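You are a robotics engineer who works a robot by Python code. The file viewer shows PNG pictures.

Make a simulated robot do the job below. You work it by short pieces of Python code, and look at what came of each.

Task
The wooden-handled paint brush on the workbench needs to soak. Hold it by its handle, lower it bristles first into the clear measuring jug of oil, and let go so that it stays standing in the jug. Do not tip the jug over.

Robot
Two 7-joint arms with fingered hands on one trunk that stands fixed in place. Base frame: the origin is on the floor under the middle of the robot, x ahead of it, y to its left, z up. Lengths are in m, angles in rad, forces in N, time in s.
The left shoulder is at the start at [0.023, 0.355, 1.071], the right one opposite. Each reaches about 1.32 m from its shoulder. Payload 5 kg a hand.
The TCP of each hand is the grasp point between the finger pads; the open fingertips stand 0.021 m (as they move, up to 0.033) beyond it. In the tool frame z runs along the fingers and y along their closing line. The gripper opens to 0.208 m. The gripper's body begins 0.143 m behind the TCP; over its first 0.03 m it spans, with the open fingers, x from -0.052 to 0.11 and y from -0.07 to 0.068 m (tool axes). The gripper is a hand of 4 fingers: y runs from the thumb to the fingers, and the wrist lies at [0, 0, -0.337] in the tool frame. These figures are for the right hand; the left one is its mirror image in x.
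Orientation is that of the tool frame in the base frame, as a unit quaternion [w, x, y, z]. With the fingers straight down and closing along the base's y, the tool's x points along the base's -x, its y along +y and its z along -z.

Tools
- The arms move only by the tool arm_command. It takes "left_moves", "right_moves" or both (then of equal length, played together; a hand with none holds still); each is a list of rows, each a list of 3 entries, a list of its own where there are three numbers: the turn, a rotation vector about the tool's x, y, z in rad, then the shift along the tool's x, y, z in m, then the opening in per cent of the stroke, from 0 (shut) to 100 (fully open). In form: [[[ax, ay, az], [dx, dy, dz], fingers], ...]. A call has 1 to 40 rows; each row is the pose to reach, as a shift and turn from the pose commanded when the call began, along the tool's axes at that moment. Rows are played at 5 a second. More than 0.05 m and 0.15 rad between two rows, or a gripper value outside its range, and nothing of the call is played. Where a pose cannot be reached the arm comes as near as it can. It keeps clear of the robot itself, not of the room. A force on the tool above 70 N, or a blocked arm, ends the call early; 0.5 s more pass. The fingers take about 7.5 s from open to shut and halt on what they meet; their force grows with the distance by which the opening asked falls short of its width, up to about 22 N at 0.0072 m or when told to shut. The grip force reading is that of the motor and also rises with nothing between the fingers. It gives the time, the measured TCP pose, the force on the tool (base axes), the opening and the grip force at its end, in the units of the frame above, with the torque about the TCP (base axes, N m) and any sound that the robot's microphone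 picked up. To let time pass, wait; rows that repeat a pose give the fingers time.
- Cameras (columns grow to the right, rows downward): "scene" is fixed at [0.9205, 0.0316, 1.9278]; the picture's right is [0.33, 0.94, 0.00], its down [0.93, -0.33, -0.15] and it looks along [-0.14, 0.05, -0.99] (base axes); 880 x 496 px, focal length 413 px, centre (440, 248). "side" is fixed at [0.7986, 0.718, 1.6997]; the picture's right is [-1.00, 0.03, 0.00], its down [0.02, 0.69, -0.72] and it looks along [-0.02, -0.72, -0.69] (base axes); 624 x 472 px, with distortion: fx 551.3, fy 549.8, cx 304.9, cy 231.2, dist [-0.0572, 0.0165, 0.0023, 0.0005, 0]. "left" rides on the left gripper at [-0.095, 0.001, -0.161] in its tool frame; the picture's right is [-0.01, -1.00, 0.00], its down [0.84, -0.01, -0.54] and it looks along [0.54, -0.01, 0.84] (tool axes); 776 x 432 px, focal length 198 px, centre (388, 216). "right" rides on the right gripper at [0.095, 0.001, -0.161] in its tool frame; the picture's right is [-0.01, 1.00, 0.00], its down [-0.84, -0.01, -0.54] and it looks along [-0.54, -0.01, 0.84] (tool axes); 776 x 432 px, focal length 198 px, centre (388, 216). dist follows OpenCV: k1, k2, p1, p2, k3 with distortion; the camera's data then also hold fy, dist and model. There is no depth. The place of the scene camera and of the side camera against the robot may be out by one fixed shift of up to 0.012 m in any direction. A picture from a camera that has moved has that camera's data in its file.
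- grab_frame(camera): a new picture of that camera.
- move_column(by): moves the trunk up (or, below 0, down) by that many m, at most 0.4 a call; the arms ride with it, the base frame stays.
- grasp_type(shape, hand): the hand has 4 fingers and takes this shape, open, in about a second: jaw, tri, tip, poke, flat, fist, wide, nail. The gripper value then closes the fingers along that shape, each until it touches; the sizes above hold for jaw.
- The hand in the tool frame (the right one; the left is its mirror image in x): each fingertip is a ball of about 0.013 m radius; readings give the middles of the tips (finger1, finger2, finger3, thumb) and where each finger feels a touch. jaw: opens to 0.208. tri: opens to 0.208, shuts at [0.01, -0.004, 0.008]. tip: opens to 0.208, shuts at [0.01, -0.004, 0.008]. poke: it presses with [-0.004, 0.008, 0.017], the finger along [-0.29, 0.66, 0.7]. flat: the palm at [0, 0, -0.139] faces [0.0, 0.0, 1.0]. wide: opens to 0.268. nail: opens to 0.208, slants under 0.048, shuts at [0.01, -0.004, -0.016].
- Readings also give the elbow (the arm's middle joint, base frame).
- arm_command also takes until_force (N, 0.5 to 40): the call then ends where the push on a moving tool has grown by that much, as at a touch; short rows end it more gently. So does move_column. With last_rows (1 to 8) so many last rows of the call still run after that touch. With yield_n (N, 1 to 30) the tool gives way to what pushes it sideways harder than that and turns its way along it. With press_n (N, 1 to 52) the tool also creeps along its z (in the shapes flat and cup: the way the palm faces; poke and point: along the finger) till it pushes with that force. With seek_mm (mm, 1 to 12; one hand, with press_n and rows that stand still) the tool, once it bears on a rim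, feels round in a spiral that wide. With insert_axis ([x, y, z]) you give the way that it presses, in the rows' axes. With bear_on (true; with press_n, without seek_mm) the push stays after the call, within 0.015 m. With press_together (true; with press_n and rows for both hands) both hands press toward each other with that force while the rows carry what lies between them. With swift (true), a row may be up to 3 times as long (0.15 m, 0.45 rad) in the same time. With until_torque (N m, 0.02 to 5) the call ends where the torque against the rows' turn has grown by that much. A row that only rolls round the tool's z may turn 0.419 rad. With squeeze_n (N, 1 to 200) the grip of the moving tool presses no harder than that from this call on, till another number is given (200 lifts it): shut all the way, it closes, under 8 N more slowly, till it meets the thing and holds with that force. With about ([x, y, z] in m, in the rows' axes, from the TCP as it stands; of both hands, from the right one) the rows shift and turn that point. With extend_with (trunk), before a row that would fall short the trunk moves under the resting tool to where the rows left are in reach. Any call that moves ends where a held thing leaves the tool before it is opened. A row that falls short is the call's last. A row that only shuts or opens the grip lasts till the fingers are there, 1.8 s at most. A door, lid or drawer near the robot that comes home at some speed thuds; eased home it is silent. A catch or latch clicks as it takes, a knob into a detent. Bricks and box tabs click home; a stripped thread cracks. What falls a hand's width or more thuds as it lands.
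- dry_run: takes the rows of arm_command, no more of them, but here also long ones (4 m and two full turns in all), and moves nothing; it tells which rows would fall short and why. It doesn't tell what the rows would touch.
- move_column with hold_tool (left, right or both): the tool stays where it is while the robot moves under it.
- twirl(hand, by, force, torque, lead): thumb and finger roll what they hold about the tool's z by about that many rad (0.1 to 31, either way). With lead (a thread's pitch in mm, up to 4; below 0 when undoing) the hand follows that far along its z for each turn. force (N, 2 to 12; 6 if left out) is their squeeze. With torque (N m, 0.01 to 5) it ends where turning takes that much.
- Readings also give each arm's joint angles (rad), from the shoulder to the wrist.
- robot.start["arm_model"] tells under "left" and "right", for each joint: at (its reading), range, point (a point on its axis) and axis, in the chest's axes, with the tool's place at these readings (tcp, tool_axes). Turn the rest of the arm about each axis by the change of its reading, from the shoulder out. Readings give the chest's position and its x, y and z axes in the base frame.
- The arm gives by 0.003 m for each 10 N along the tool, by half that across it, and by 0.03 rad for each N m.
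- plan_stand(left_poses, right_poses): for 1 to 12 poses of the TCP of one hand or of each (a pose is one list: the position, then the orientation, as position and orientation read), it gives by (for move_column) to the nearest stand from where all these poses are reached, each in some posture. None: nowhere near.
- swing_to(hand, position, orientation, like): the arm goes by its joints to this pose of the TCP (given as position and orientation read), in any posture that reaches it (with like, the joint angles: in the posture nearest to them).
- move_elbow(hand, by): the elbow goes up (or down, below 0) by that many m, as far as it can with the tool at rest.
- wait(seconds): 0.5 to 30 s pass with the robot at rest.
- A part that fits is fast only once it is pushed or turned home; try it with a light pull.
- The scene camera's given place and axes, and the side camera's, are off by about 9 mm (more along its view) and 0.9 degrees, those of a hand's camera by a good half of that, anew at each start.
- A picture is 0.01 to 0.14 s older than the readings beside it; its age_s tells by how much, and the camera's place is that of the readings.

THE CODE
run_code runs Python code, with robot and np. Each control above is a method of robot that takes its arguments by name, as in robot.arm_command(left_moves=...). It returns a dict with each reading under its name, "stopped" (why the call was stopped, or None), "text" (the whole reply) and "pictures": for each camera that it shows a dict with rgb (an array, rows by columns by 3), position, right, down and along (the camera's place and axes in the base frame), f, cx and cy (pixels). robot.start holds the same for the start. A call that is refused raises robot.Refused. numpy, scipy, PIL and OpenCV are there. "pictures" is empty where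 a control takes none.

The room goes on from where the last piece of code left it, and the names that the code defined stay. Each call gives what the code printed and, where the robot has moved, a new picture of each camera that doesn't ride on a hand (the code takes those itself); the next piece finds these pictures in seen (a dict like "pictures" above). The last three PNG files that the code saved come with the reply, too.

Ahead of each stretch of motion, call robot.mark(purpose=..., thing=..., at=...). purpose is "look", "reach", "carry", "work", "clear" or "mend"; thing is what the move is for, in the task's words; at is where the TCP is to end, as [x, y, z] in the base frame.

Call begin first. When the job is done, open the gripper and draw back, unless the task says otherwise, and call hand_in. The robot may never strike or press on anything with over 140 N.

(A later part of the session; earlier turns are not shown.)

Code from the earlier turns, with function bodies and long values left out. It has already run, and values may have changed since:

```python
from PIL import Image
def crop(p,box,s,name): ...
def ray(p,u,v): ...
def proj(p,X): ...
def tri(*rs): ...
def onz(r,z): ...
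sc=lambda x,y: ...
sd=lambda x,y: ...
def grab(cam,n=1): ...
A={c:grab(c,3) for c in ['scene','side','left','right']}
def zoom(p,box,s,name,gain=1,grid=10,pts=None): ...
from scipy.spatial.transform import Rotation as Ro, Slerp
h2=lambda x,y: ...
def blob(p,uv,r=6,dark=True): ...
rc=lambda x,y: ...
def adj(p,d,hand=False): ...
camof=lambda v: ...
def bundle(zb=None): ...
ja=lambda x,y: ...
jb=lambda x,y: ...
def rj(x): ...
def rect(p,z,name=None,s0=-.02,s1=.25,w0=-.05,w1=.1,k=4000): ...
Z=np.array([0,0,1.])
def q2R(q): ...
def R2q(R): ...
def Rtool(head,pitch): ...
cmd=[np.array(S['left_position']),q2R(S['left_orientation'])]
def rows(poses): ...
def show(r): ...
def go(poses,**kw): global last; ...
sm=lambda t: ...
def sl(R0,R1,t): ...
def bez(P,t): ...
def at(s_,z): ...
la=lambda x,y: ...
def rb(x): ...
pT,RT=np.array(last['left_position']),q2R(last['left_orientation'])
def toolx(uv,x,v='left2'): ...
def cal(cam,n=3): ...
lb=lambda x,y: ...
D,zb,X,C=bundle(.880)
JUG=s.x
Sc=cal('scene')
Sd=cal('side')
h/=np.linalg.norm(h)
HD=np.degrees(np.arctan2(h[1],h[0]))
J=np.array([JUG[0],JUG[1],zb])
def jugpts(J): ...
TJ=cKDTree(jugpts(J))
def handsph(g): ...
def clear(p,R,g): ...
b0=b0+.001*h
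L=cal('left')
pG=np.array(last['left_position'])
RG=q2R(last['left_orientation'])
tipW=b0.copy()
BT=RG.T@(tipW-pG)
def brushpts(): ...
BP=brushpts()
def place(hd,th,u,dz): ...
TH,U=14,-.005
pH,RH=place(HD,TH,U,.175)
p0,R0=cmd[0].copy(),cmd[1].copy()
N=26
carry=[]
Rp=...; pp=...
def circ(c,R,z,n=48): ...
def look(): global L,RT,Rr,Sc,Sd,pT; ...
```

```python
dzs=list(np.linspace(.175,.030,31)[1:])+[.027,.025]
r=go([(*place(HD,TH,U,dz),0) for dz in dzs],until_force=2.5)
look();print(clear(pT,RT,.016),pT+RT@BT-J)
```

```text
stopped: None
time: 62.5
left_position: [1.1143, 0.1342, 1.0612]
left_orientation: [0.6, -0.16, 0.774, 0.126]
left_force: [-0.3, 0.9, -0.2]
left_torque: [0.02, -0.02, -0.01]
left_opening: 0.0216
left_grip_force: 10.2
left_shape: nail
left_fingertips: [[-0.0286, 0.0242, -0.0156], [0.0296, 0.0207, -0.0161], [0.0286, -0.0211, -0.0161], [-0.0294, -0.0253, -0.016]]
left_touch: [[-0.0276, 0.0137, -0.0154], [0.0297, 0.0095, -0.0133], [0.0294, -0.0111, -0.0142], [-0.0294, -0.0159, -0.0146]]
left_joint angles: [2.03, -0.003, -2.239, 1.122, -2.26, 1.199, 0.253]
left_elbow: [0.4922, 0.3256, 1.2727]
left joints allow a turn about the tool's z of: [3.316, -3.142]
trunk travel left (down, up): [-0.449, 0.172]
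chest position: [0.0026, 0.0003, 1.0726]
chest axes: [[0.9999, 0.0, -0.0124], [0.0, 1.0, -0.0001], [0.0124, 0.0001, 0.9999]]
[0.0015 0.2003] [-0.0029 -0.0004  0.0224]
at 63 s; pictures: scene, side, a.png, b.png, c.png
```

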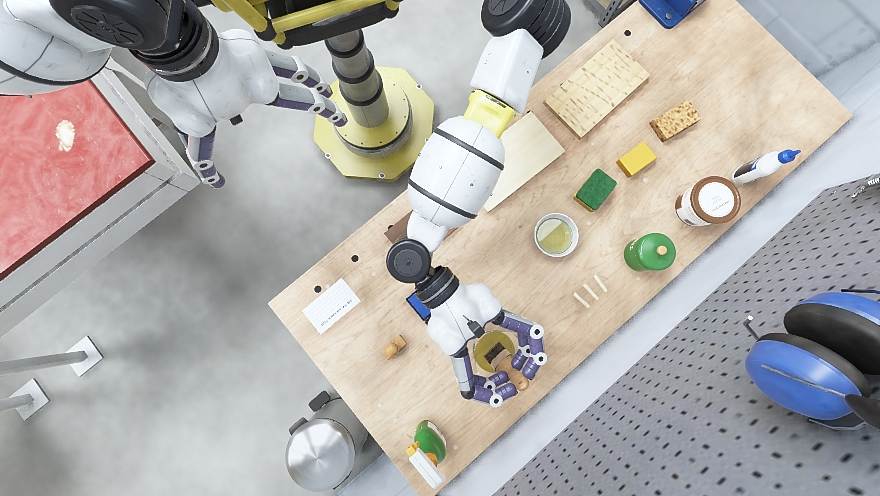

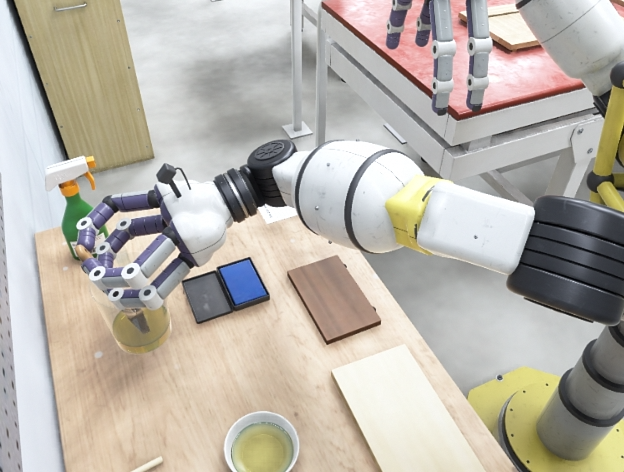

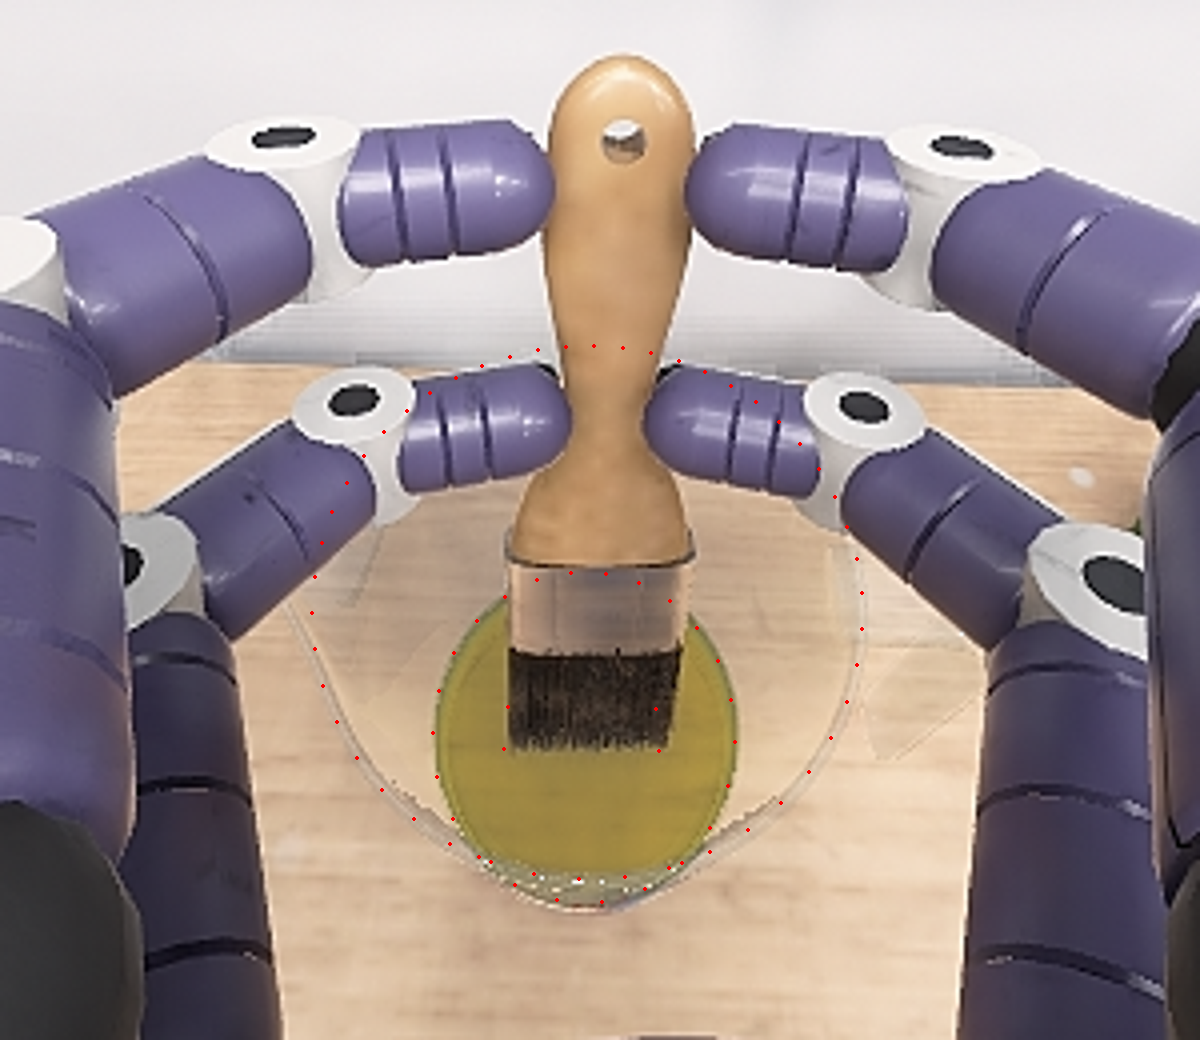

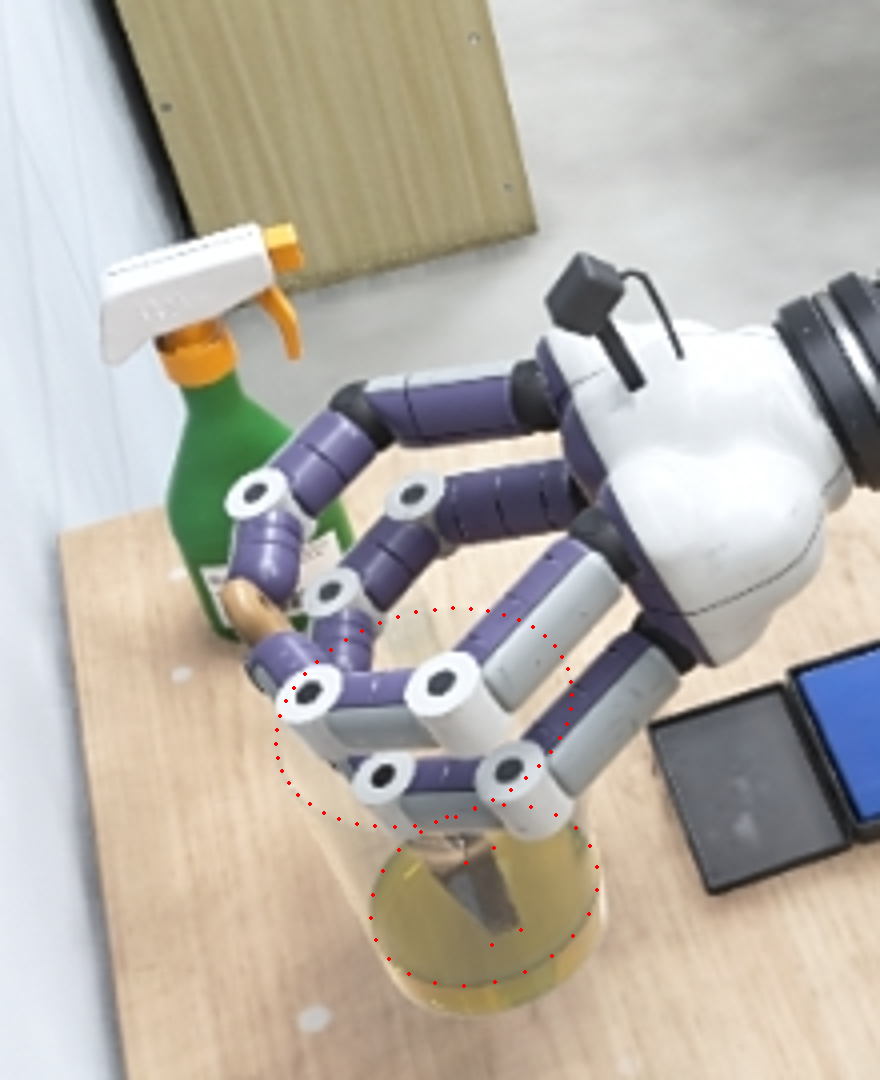

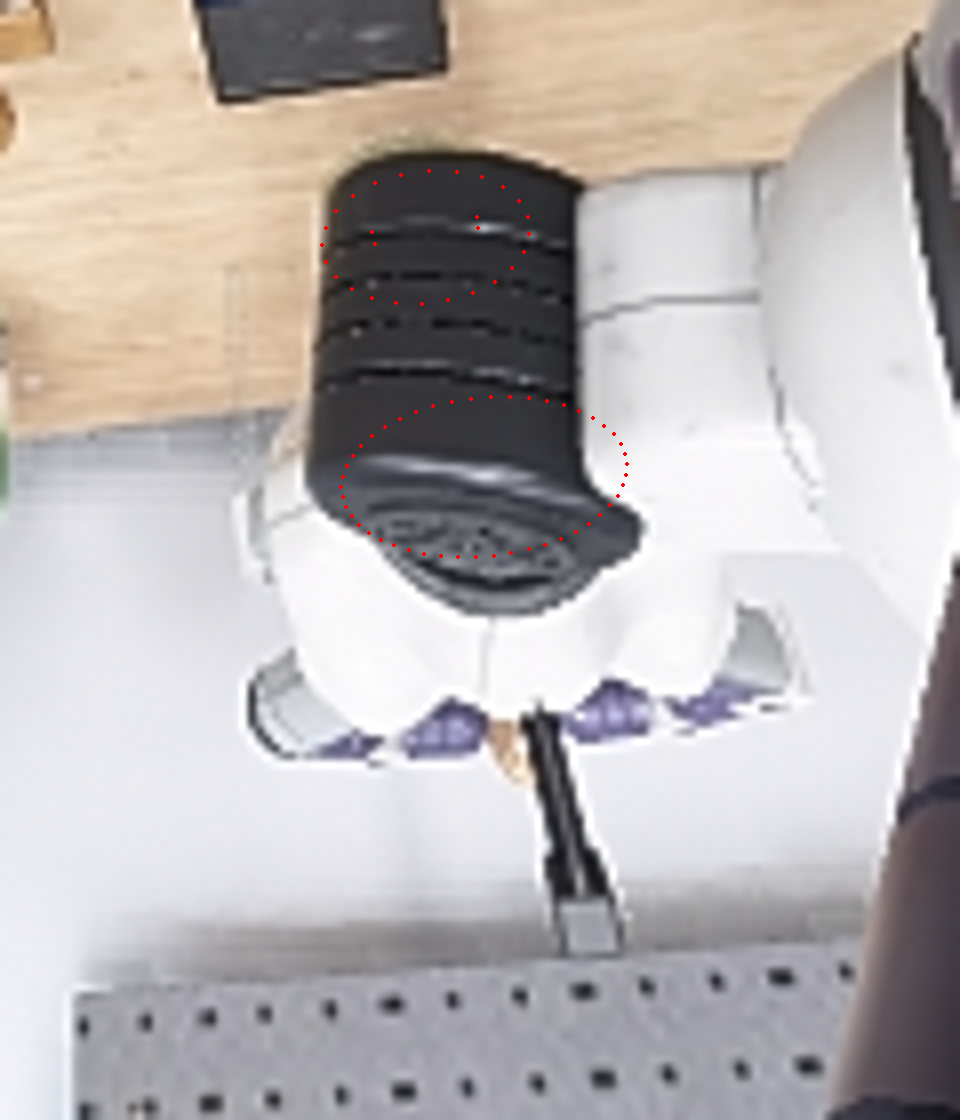

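```python
p0,R0=cmd[0].copy(),cmd[1].copy()
pOut=p0-.17*h+.13*Z
robot.mark(purpose='clear',thing='paint brush',at=pOut.tolist())
r=go([(p0,R0,g) for g in (12.5,15,18,21)])
look()
```

```text
stopped: None
time: 64.6
left_position: [1.1142, 0.1341, 1.0614]
left_orientation: [0.599, -0.16, 0.774, 0.126]
left_force: [0.1, 0.3, 0.8]
left_mean force: [-0.03, -0.2, -0.27]
left_torque: [0.03, 0.01, -0.03]
left_opening: 0.0425
left_grip_force: 0.0
left_shape: nail
left_fingertips: [[-0.029, 0.0335, -0.0162], [0.0297, 0.0336, -0.0158], [0.0291, -0.0348, -0.0163], [-0.0291, -0.0344, -0.016]]
left_joint angles: [2.03, -0.003, -2.238, 1.122, -2.258, 1.199, 0.25]
left_elbow: [0.4922, 0.3256, 1.2727]
left joints allow a turn about the tool's z of: [3.316, -3.142]
trunk travel left (down, up): [-0.449, 0.172]
chest position: [0.0025, 0.0002, 1.0726]
chest axes: [[0.9999, 0.0, -0.0122], [0.0, 1.0, 0.0], [0.0122, 0.0, 0.9999]]
at 65 s; pictures: scene, side, a.png, b.png, c.png
```

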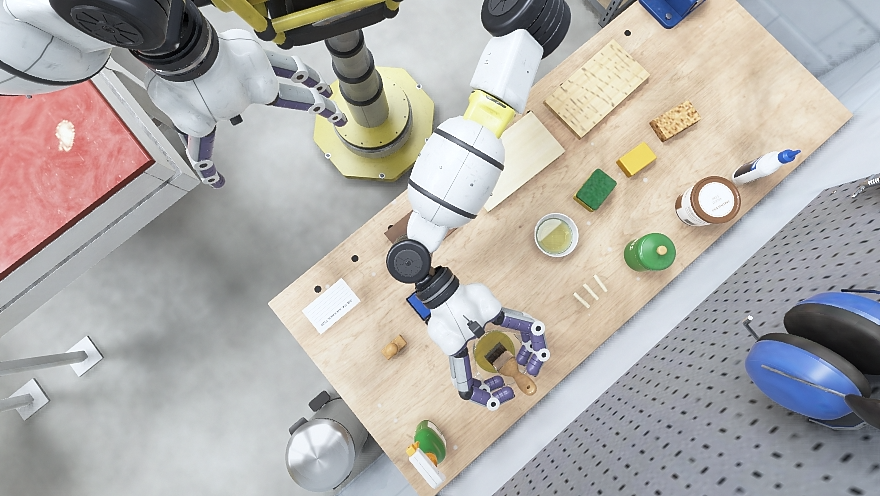

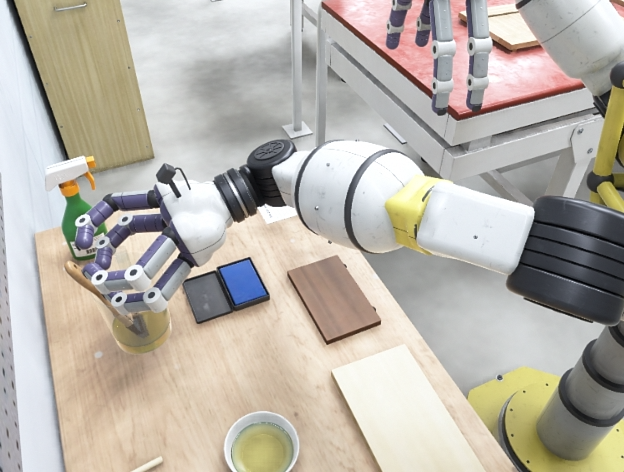

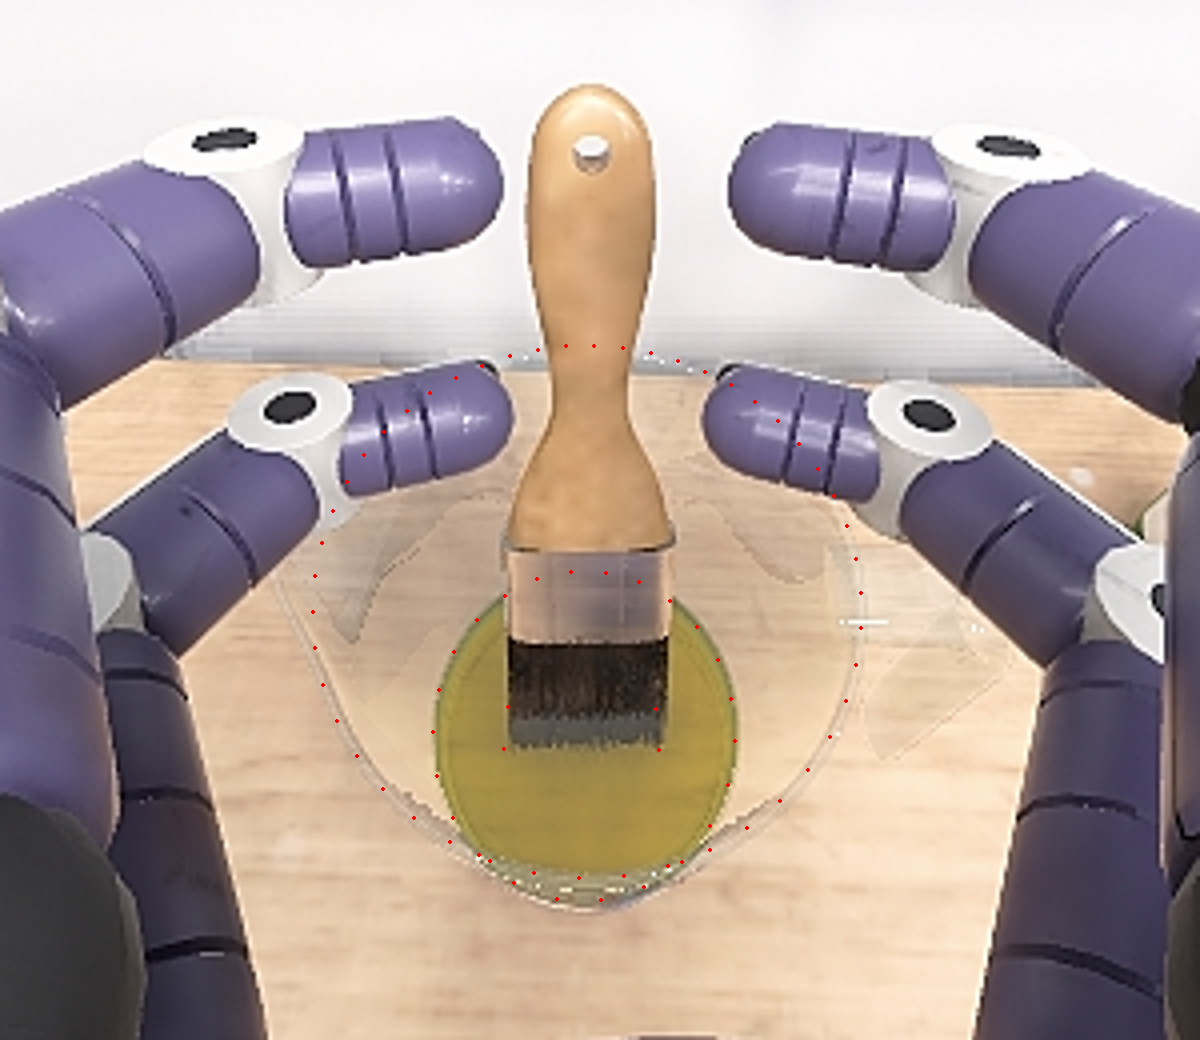

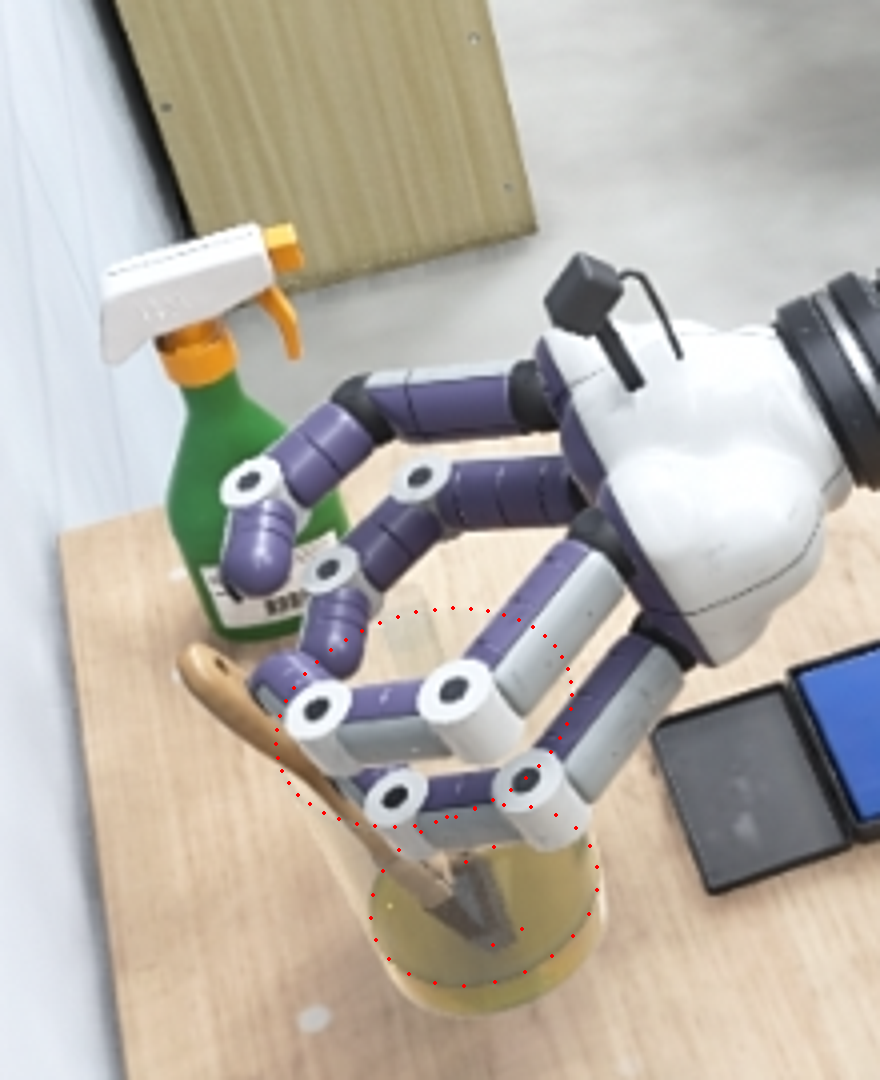

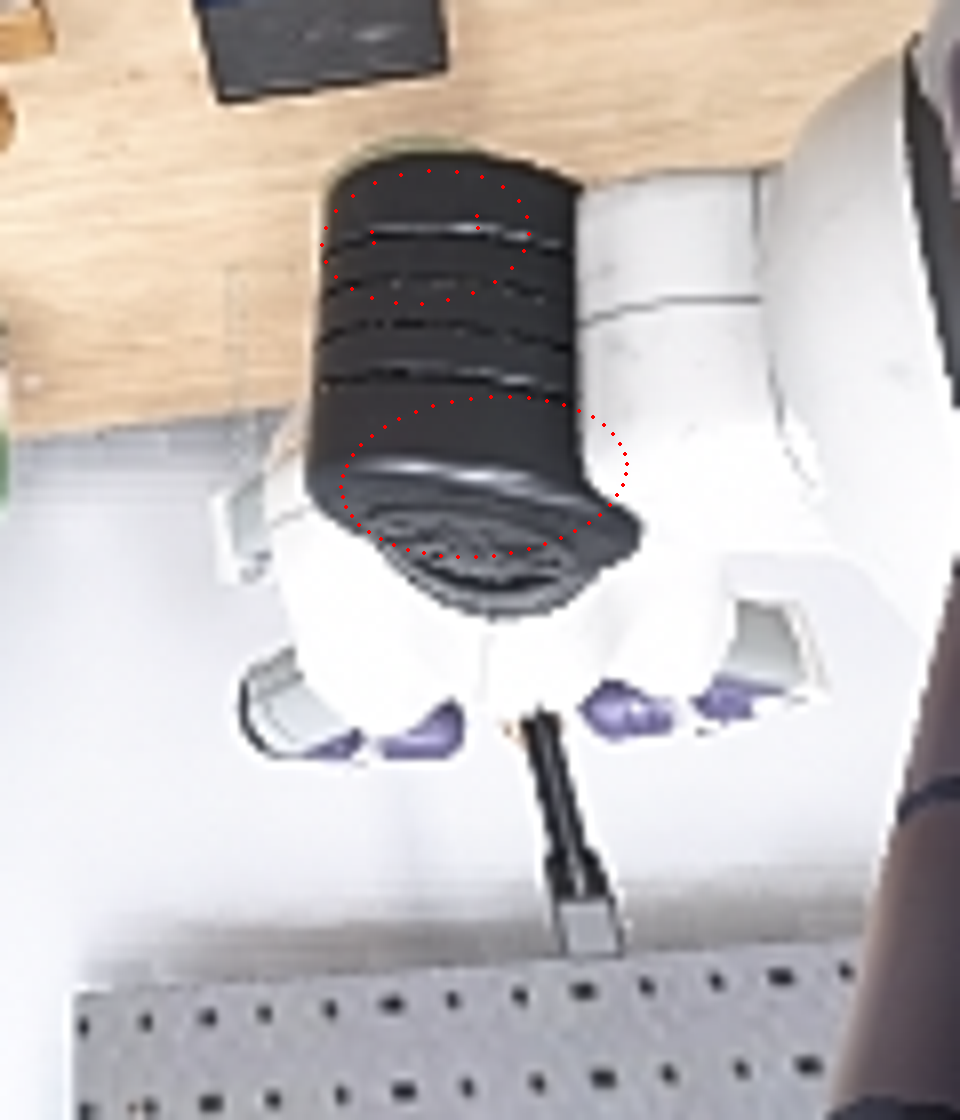

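```python
p0,R0=cmd[0].copy(),cmd[1].copy()
pOut=np.array([.95,.17,1.19]);ROut=Rtool(8,28)
N=18
out=[(bez([p0,p0-.06*h+.07*Z,pOut],sm(t)),sl(R0,ROut,sm(max(0,(t-.25)/.75))),21+34*max(0,(t-.28)/.72)) for t in np.arange(1,N+1)/N]
d=robot.dry_run(left_moves=rows(out))['text'];print(d)
if 'every row is in reach' in d:
    robot.mark(purpose='clear',thing='paint brush',at=pOut.tolist())
    r=go(out)
    L=cal('left');Sd=cal('side');Sc=cal('scene')
    zoom(L,(240,110,540,370),4,'a.png');zoom(Sd,(40,220,200,370),6,'b.png')
    Image.fromarray((np.abs(Sc['rgb']-A['scene']['rgb']).clip(0,85)*3).astype('uint8')).resize((1760,992)).save('c.png')
```

```text
every row is in reach
left fingertips at the last pose, as now bent (base frame): [[0.948, 0.204, 1.222], [0.921, 0.2, 1.171], [0.93, 0.132, 1.171], [0.957, 0.137, 1.222]]
stopped: None
time: 68.6
left_position: [0.952, 0.1703, 1.1884]
left_orientation: [0.515, -0.061, 0.854, 0.035]
left_force: [-0.7, -0.5, 0.5]
left_torque: [-0.01, -0.02, -0.05]
left_opening: 0.1136
left_grip_force: 0.0
left_shape: nail
left_fingertips: [[-0.0291, 0.0687, 0.0093], [0.0284, 0.0695, 0.0094], [0.0293, -0.0703, 0.0078], [-0.0285, -0.0687, 0.0092]]
left_joint angles: [2.353, 0.372, -2.072, 1.627, -1.967, 1.126, -0.054]
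left_elbow: [0.3852, 0.5111, 1.398]
left joints allow a turn about the tool's z of: [2.967, -3.665]
trunk travel left (down, up): [-0.449, 0.172]
chest position: [0.0031, 0.0001, 1.0723]
chest axes: [[0.9999, 0.0, -0.0123], [0.0, 1.0, 0.0], [0.0123, 0.0, 0.9999]]
at 69 s; pictures: scene, side, a.png, b.png, c.png
```

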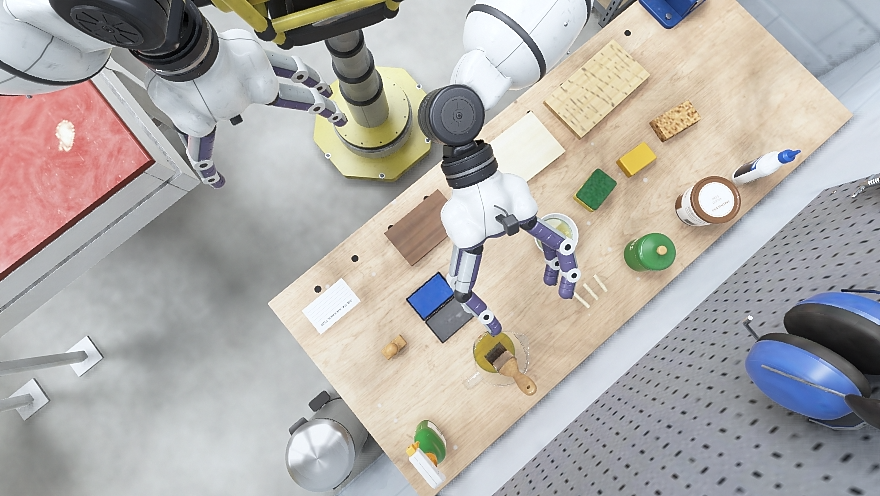

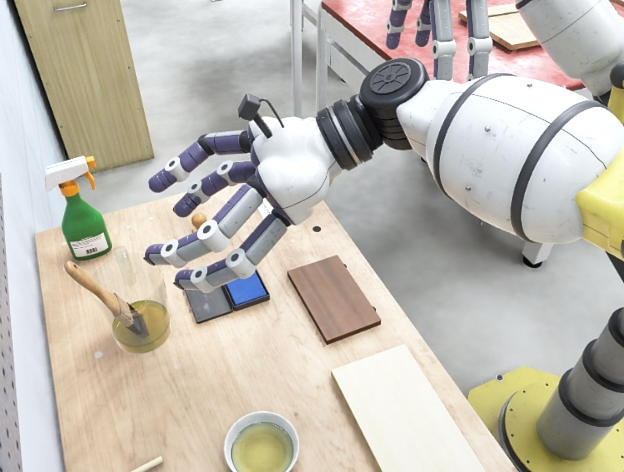

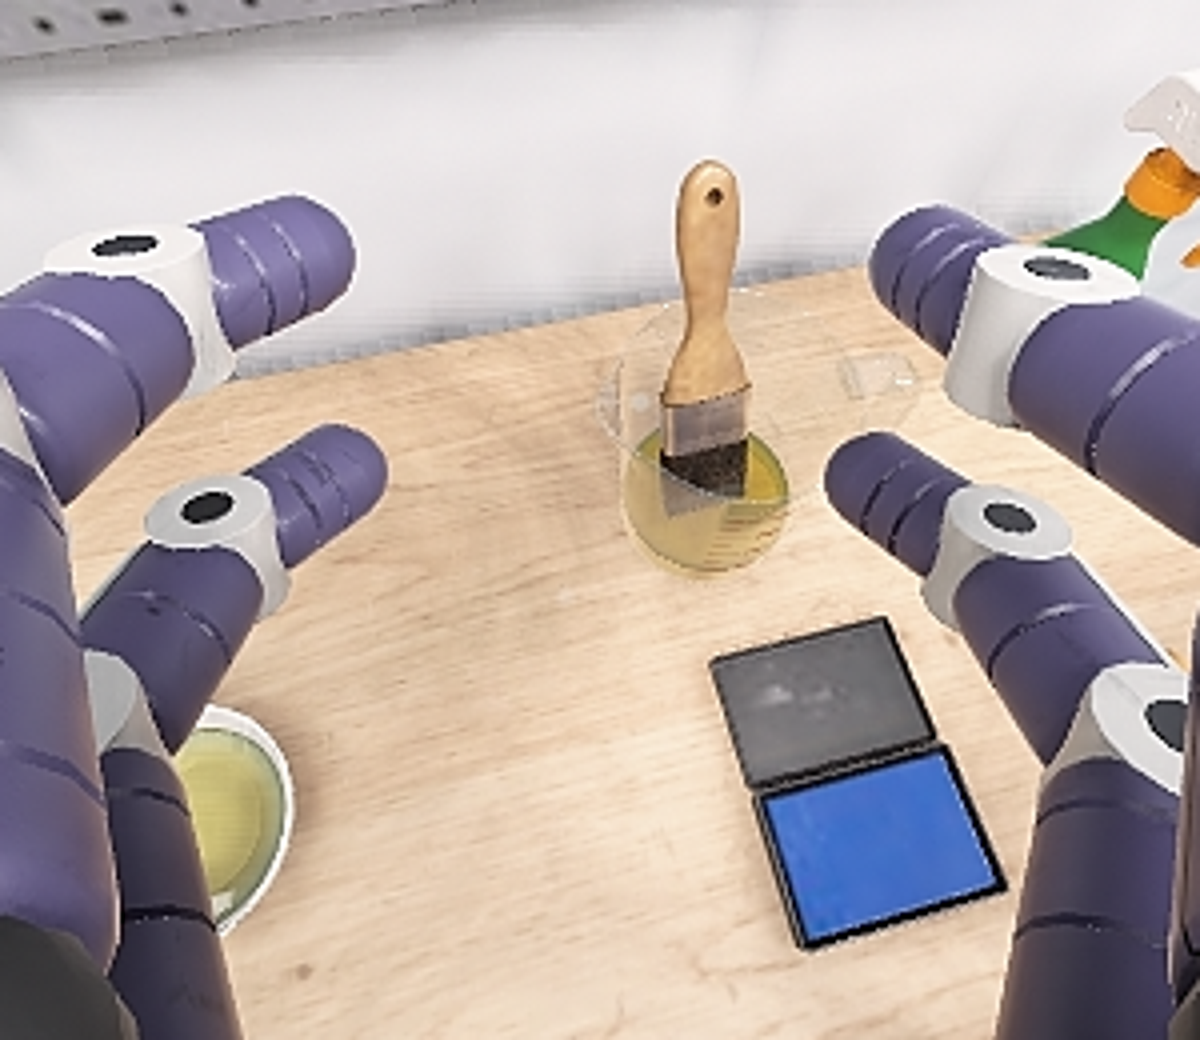

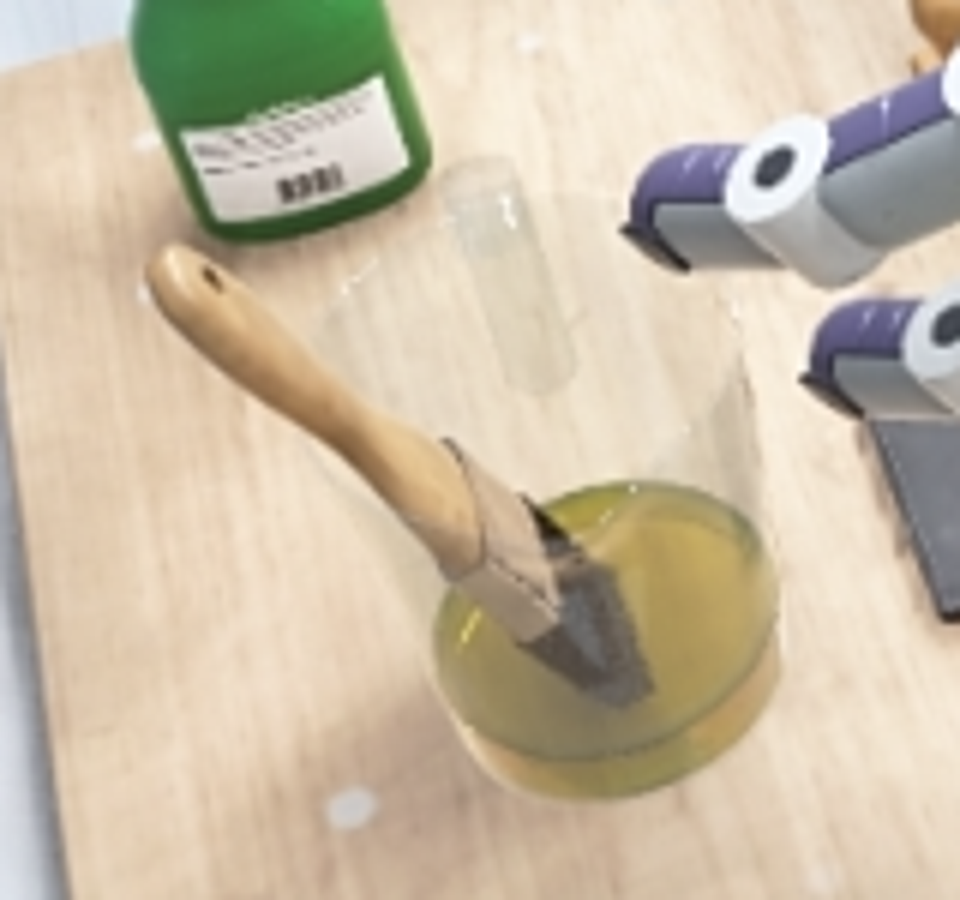

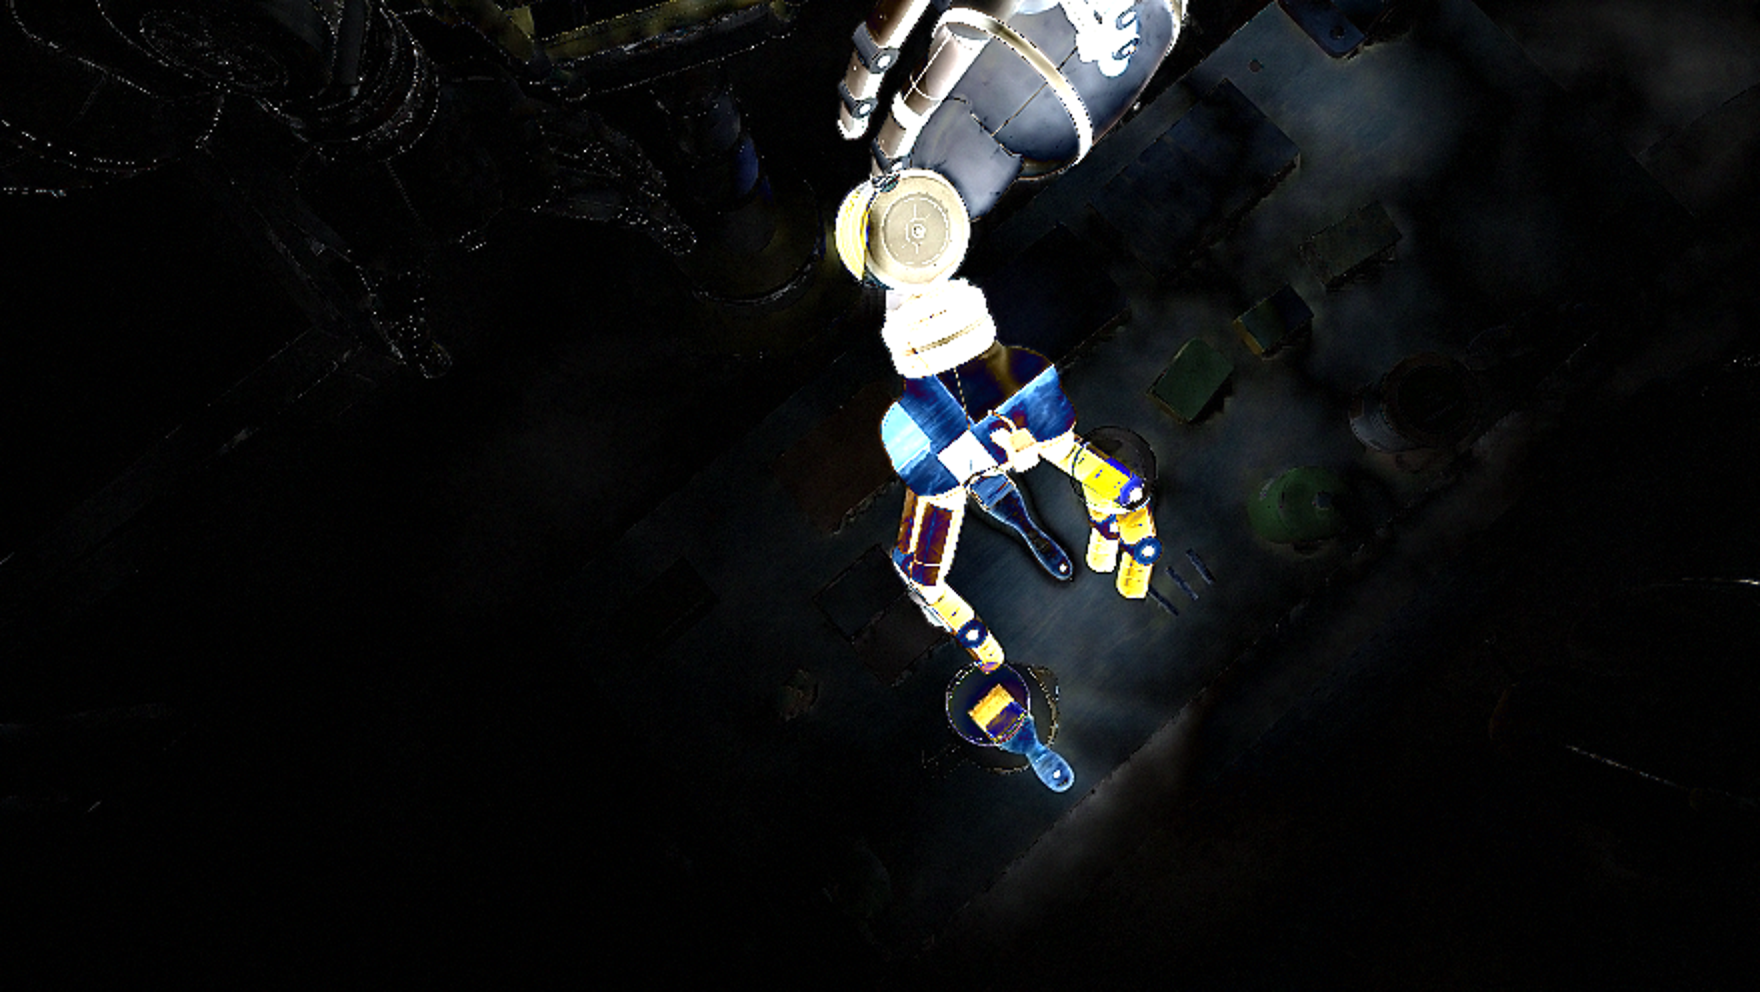

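Request:
hand_in()

```text
Handed in.
```

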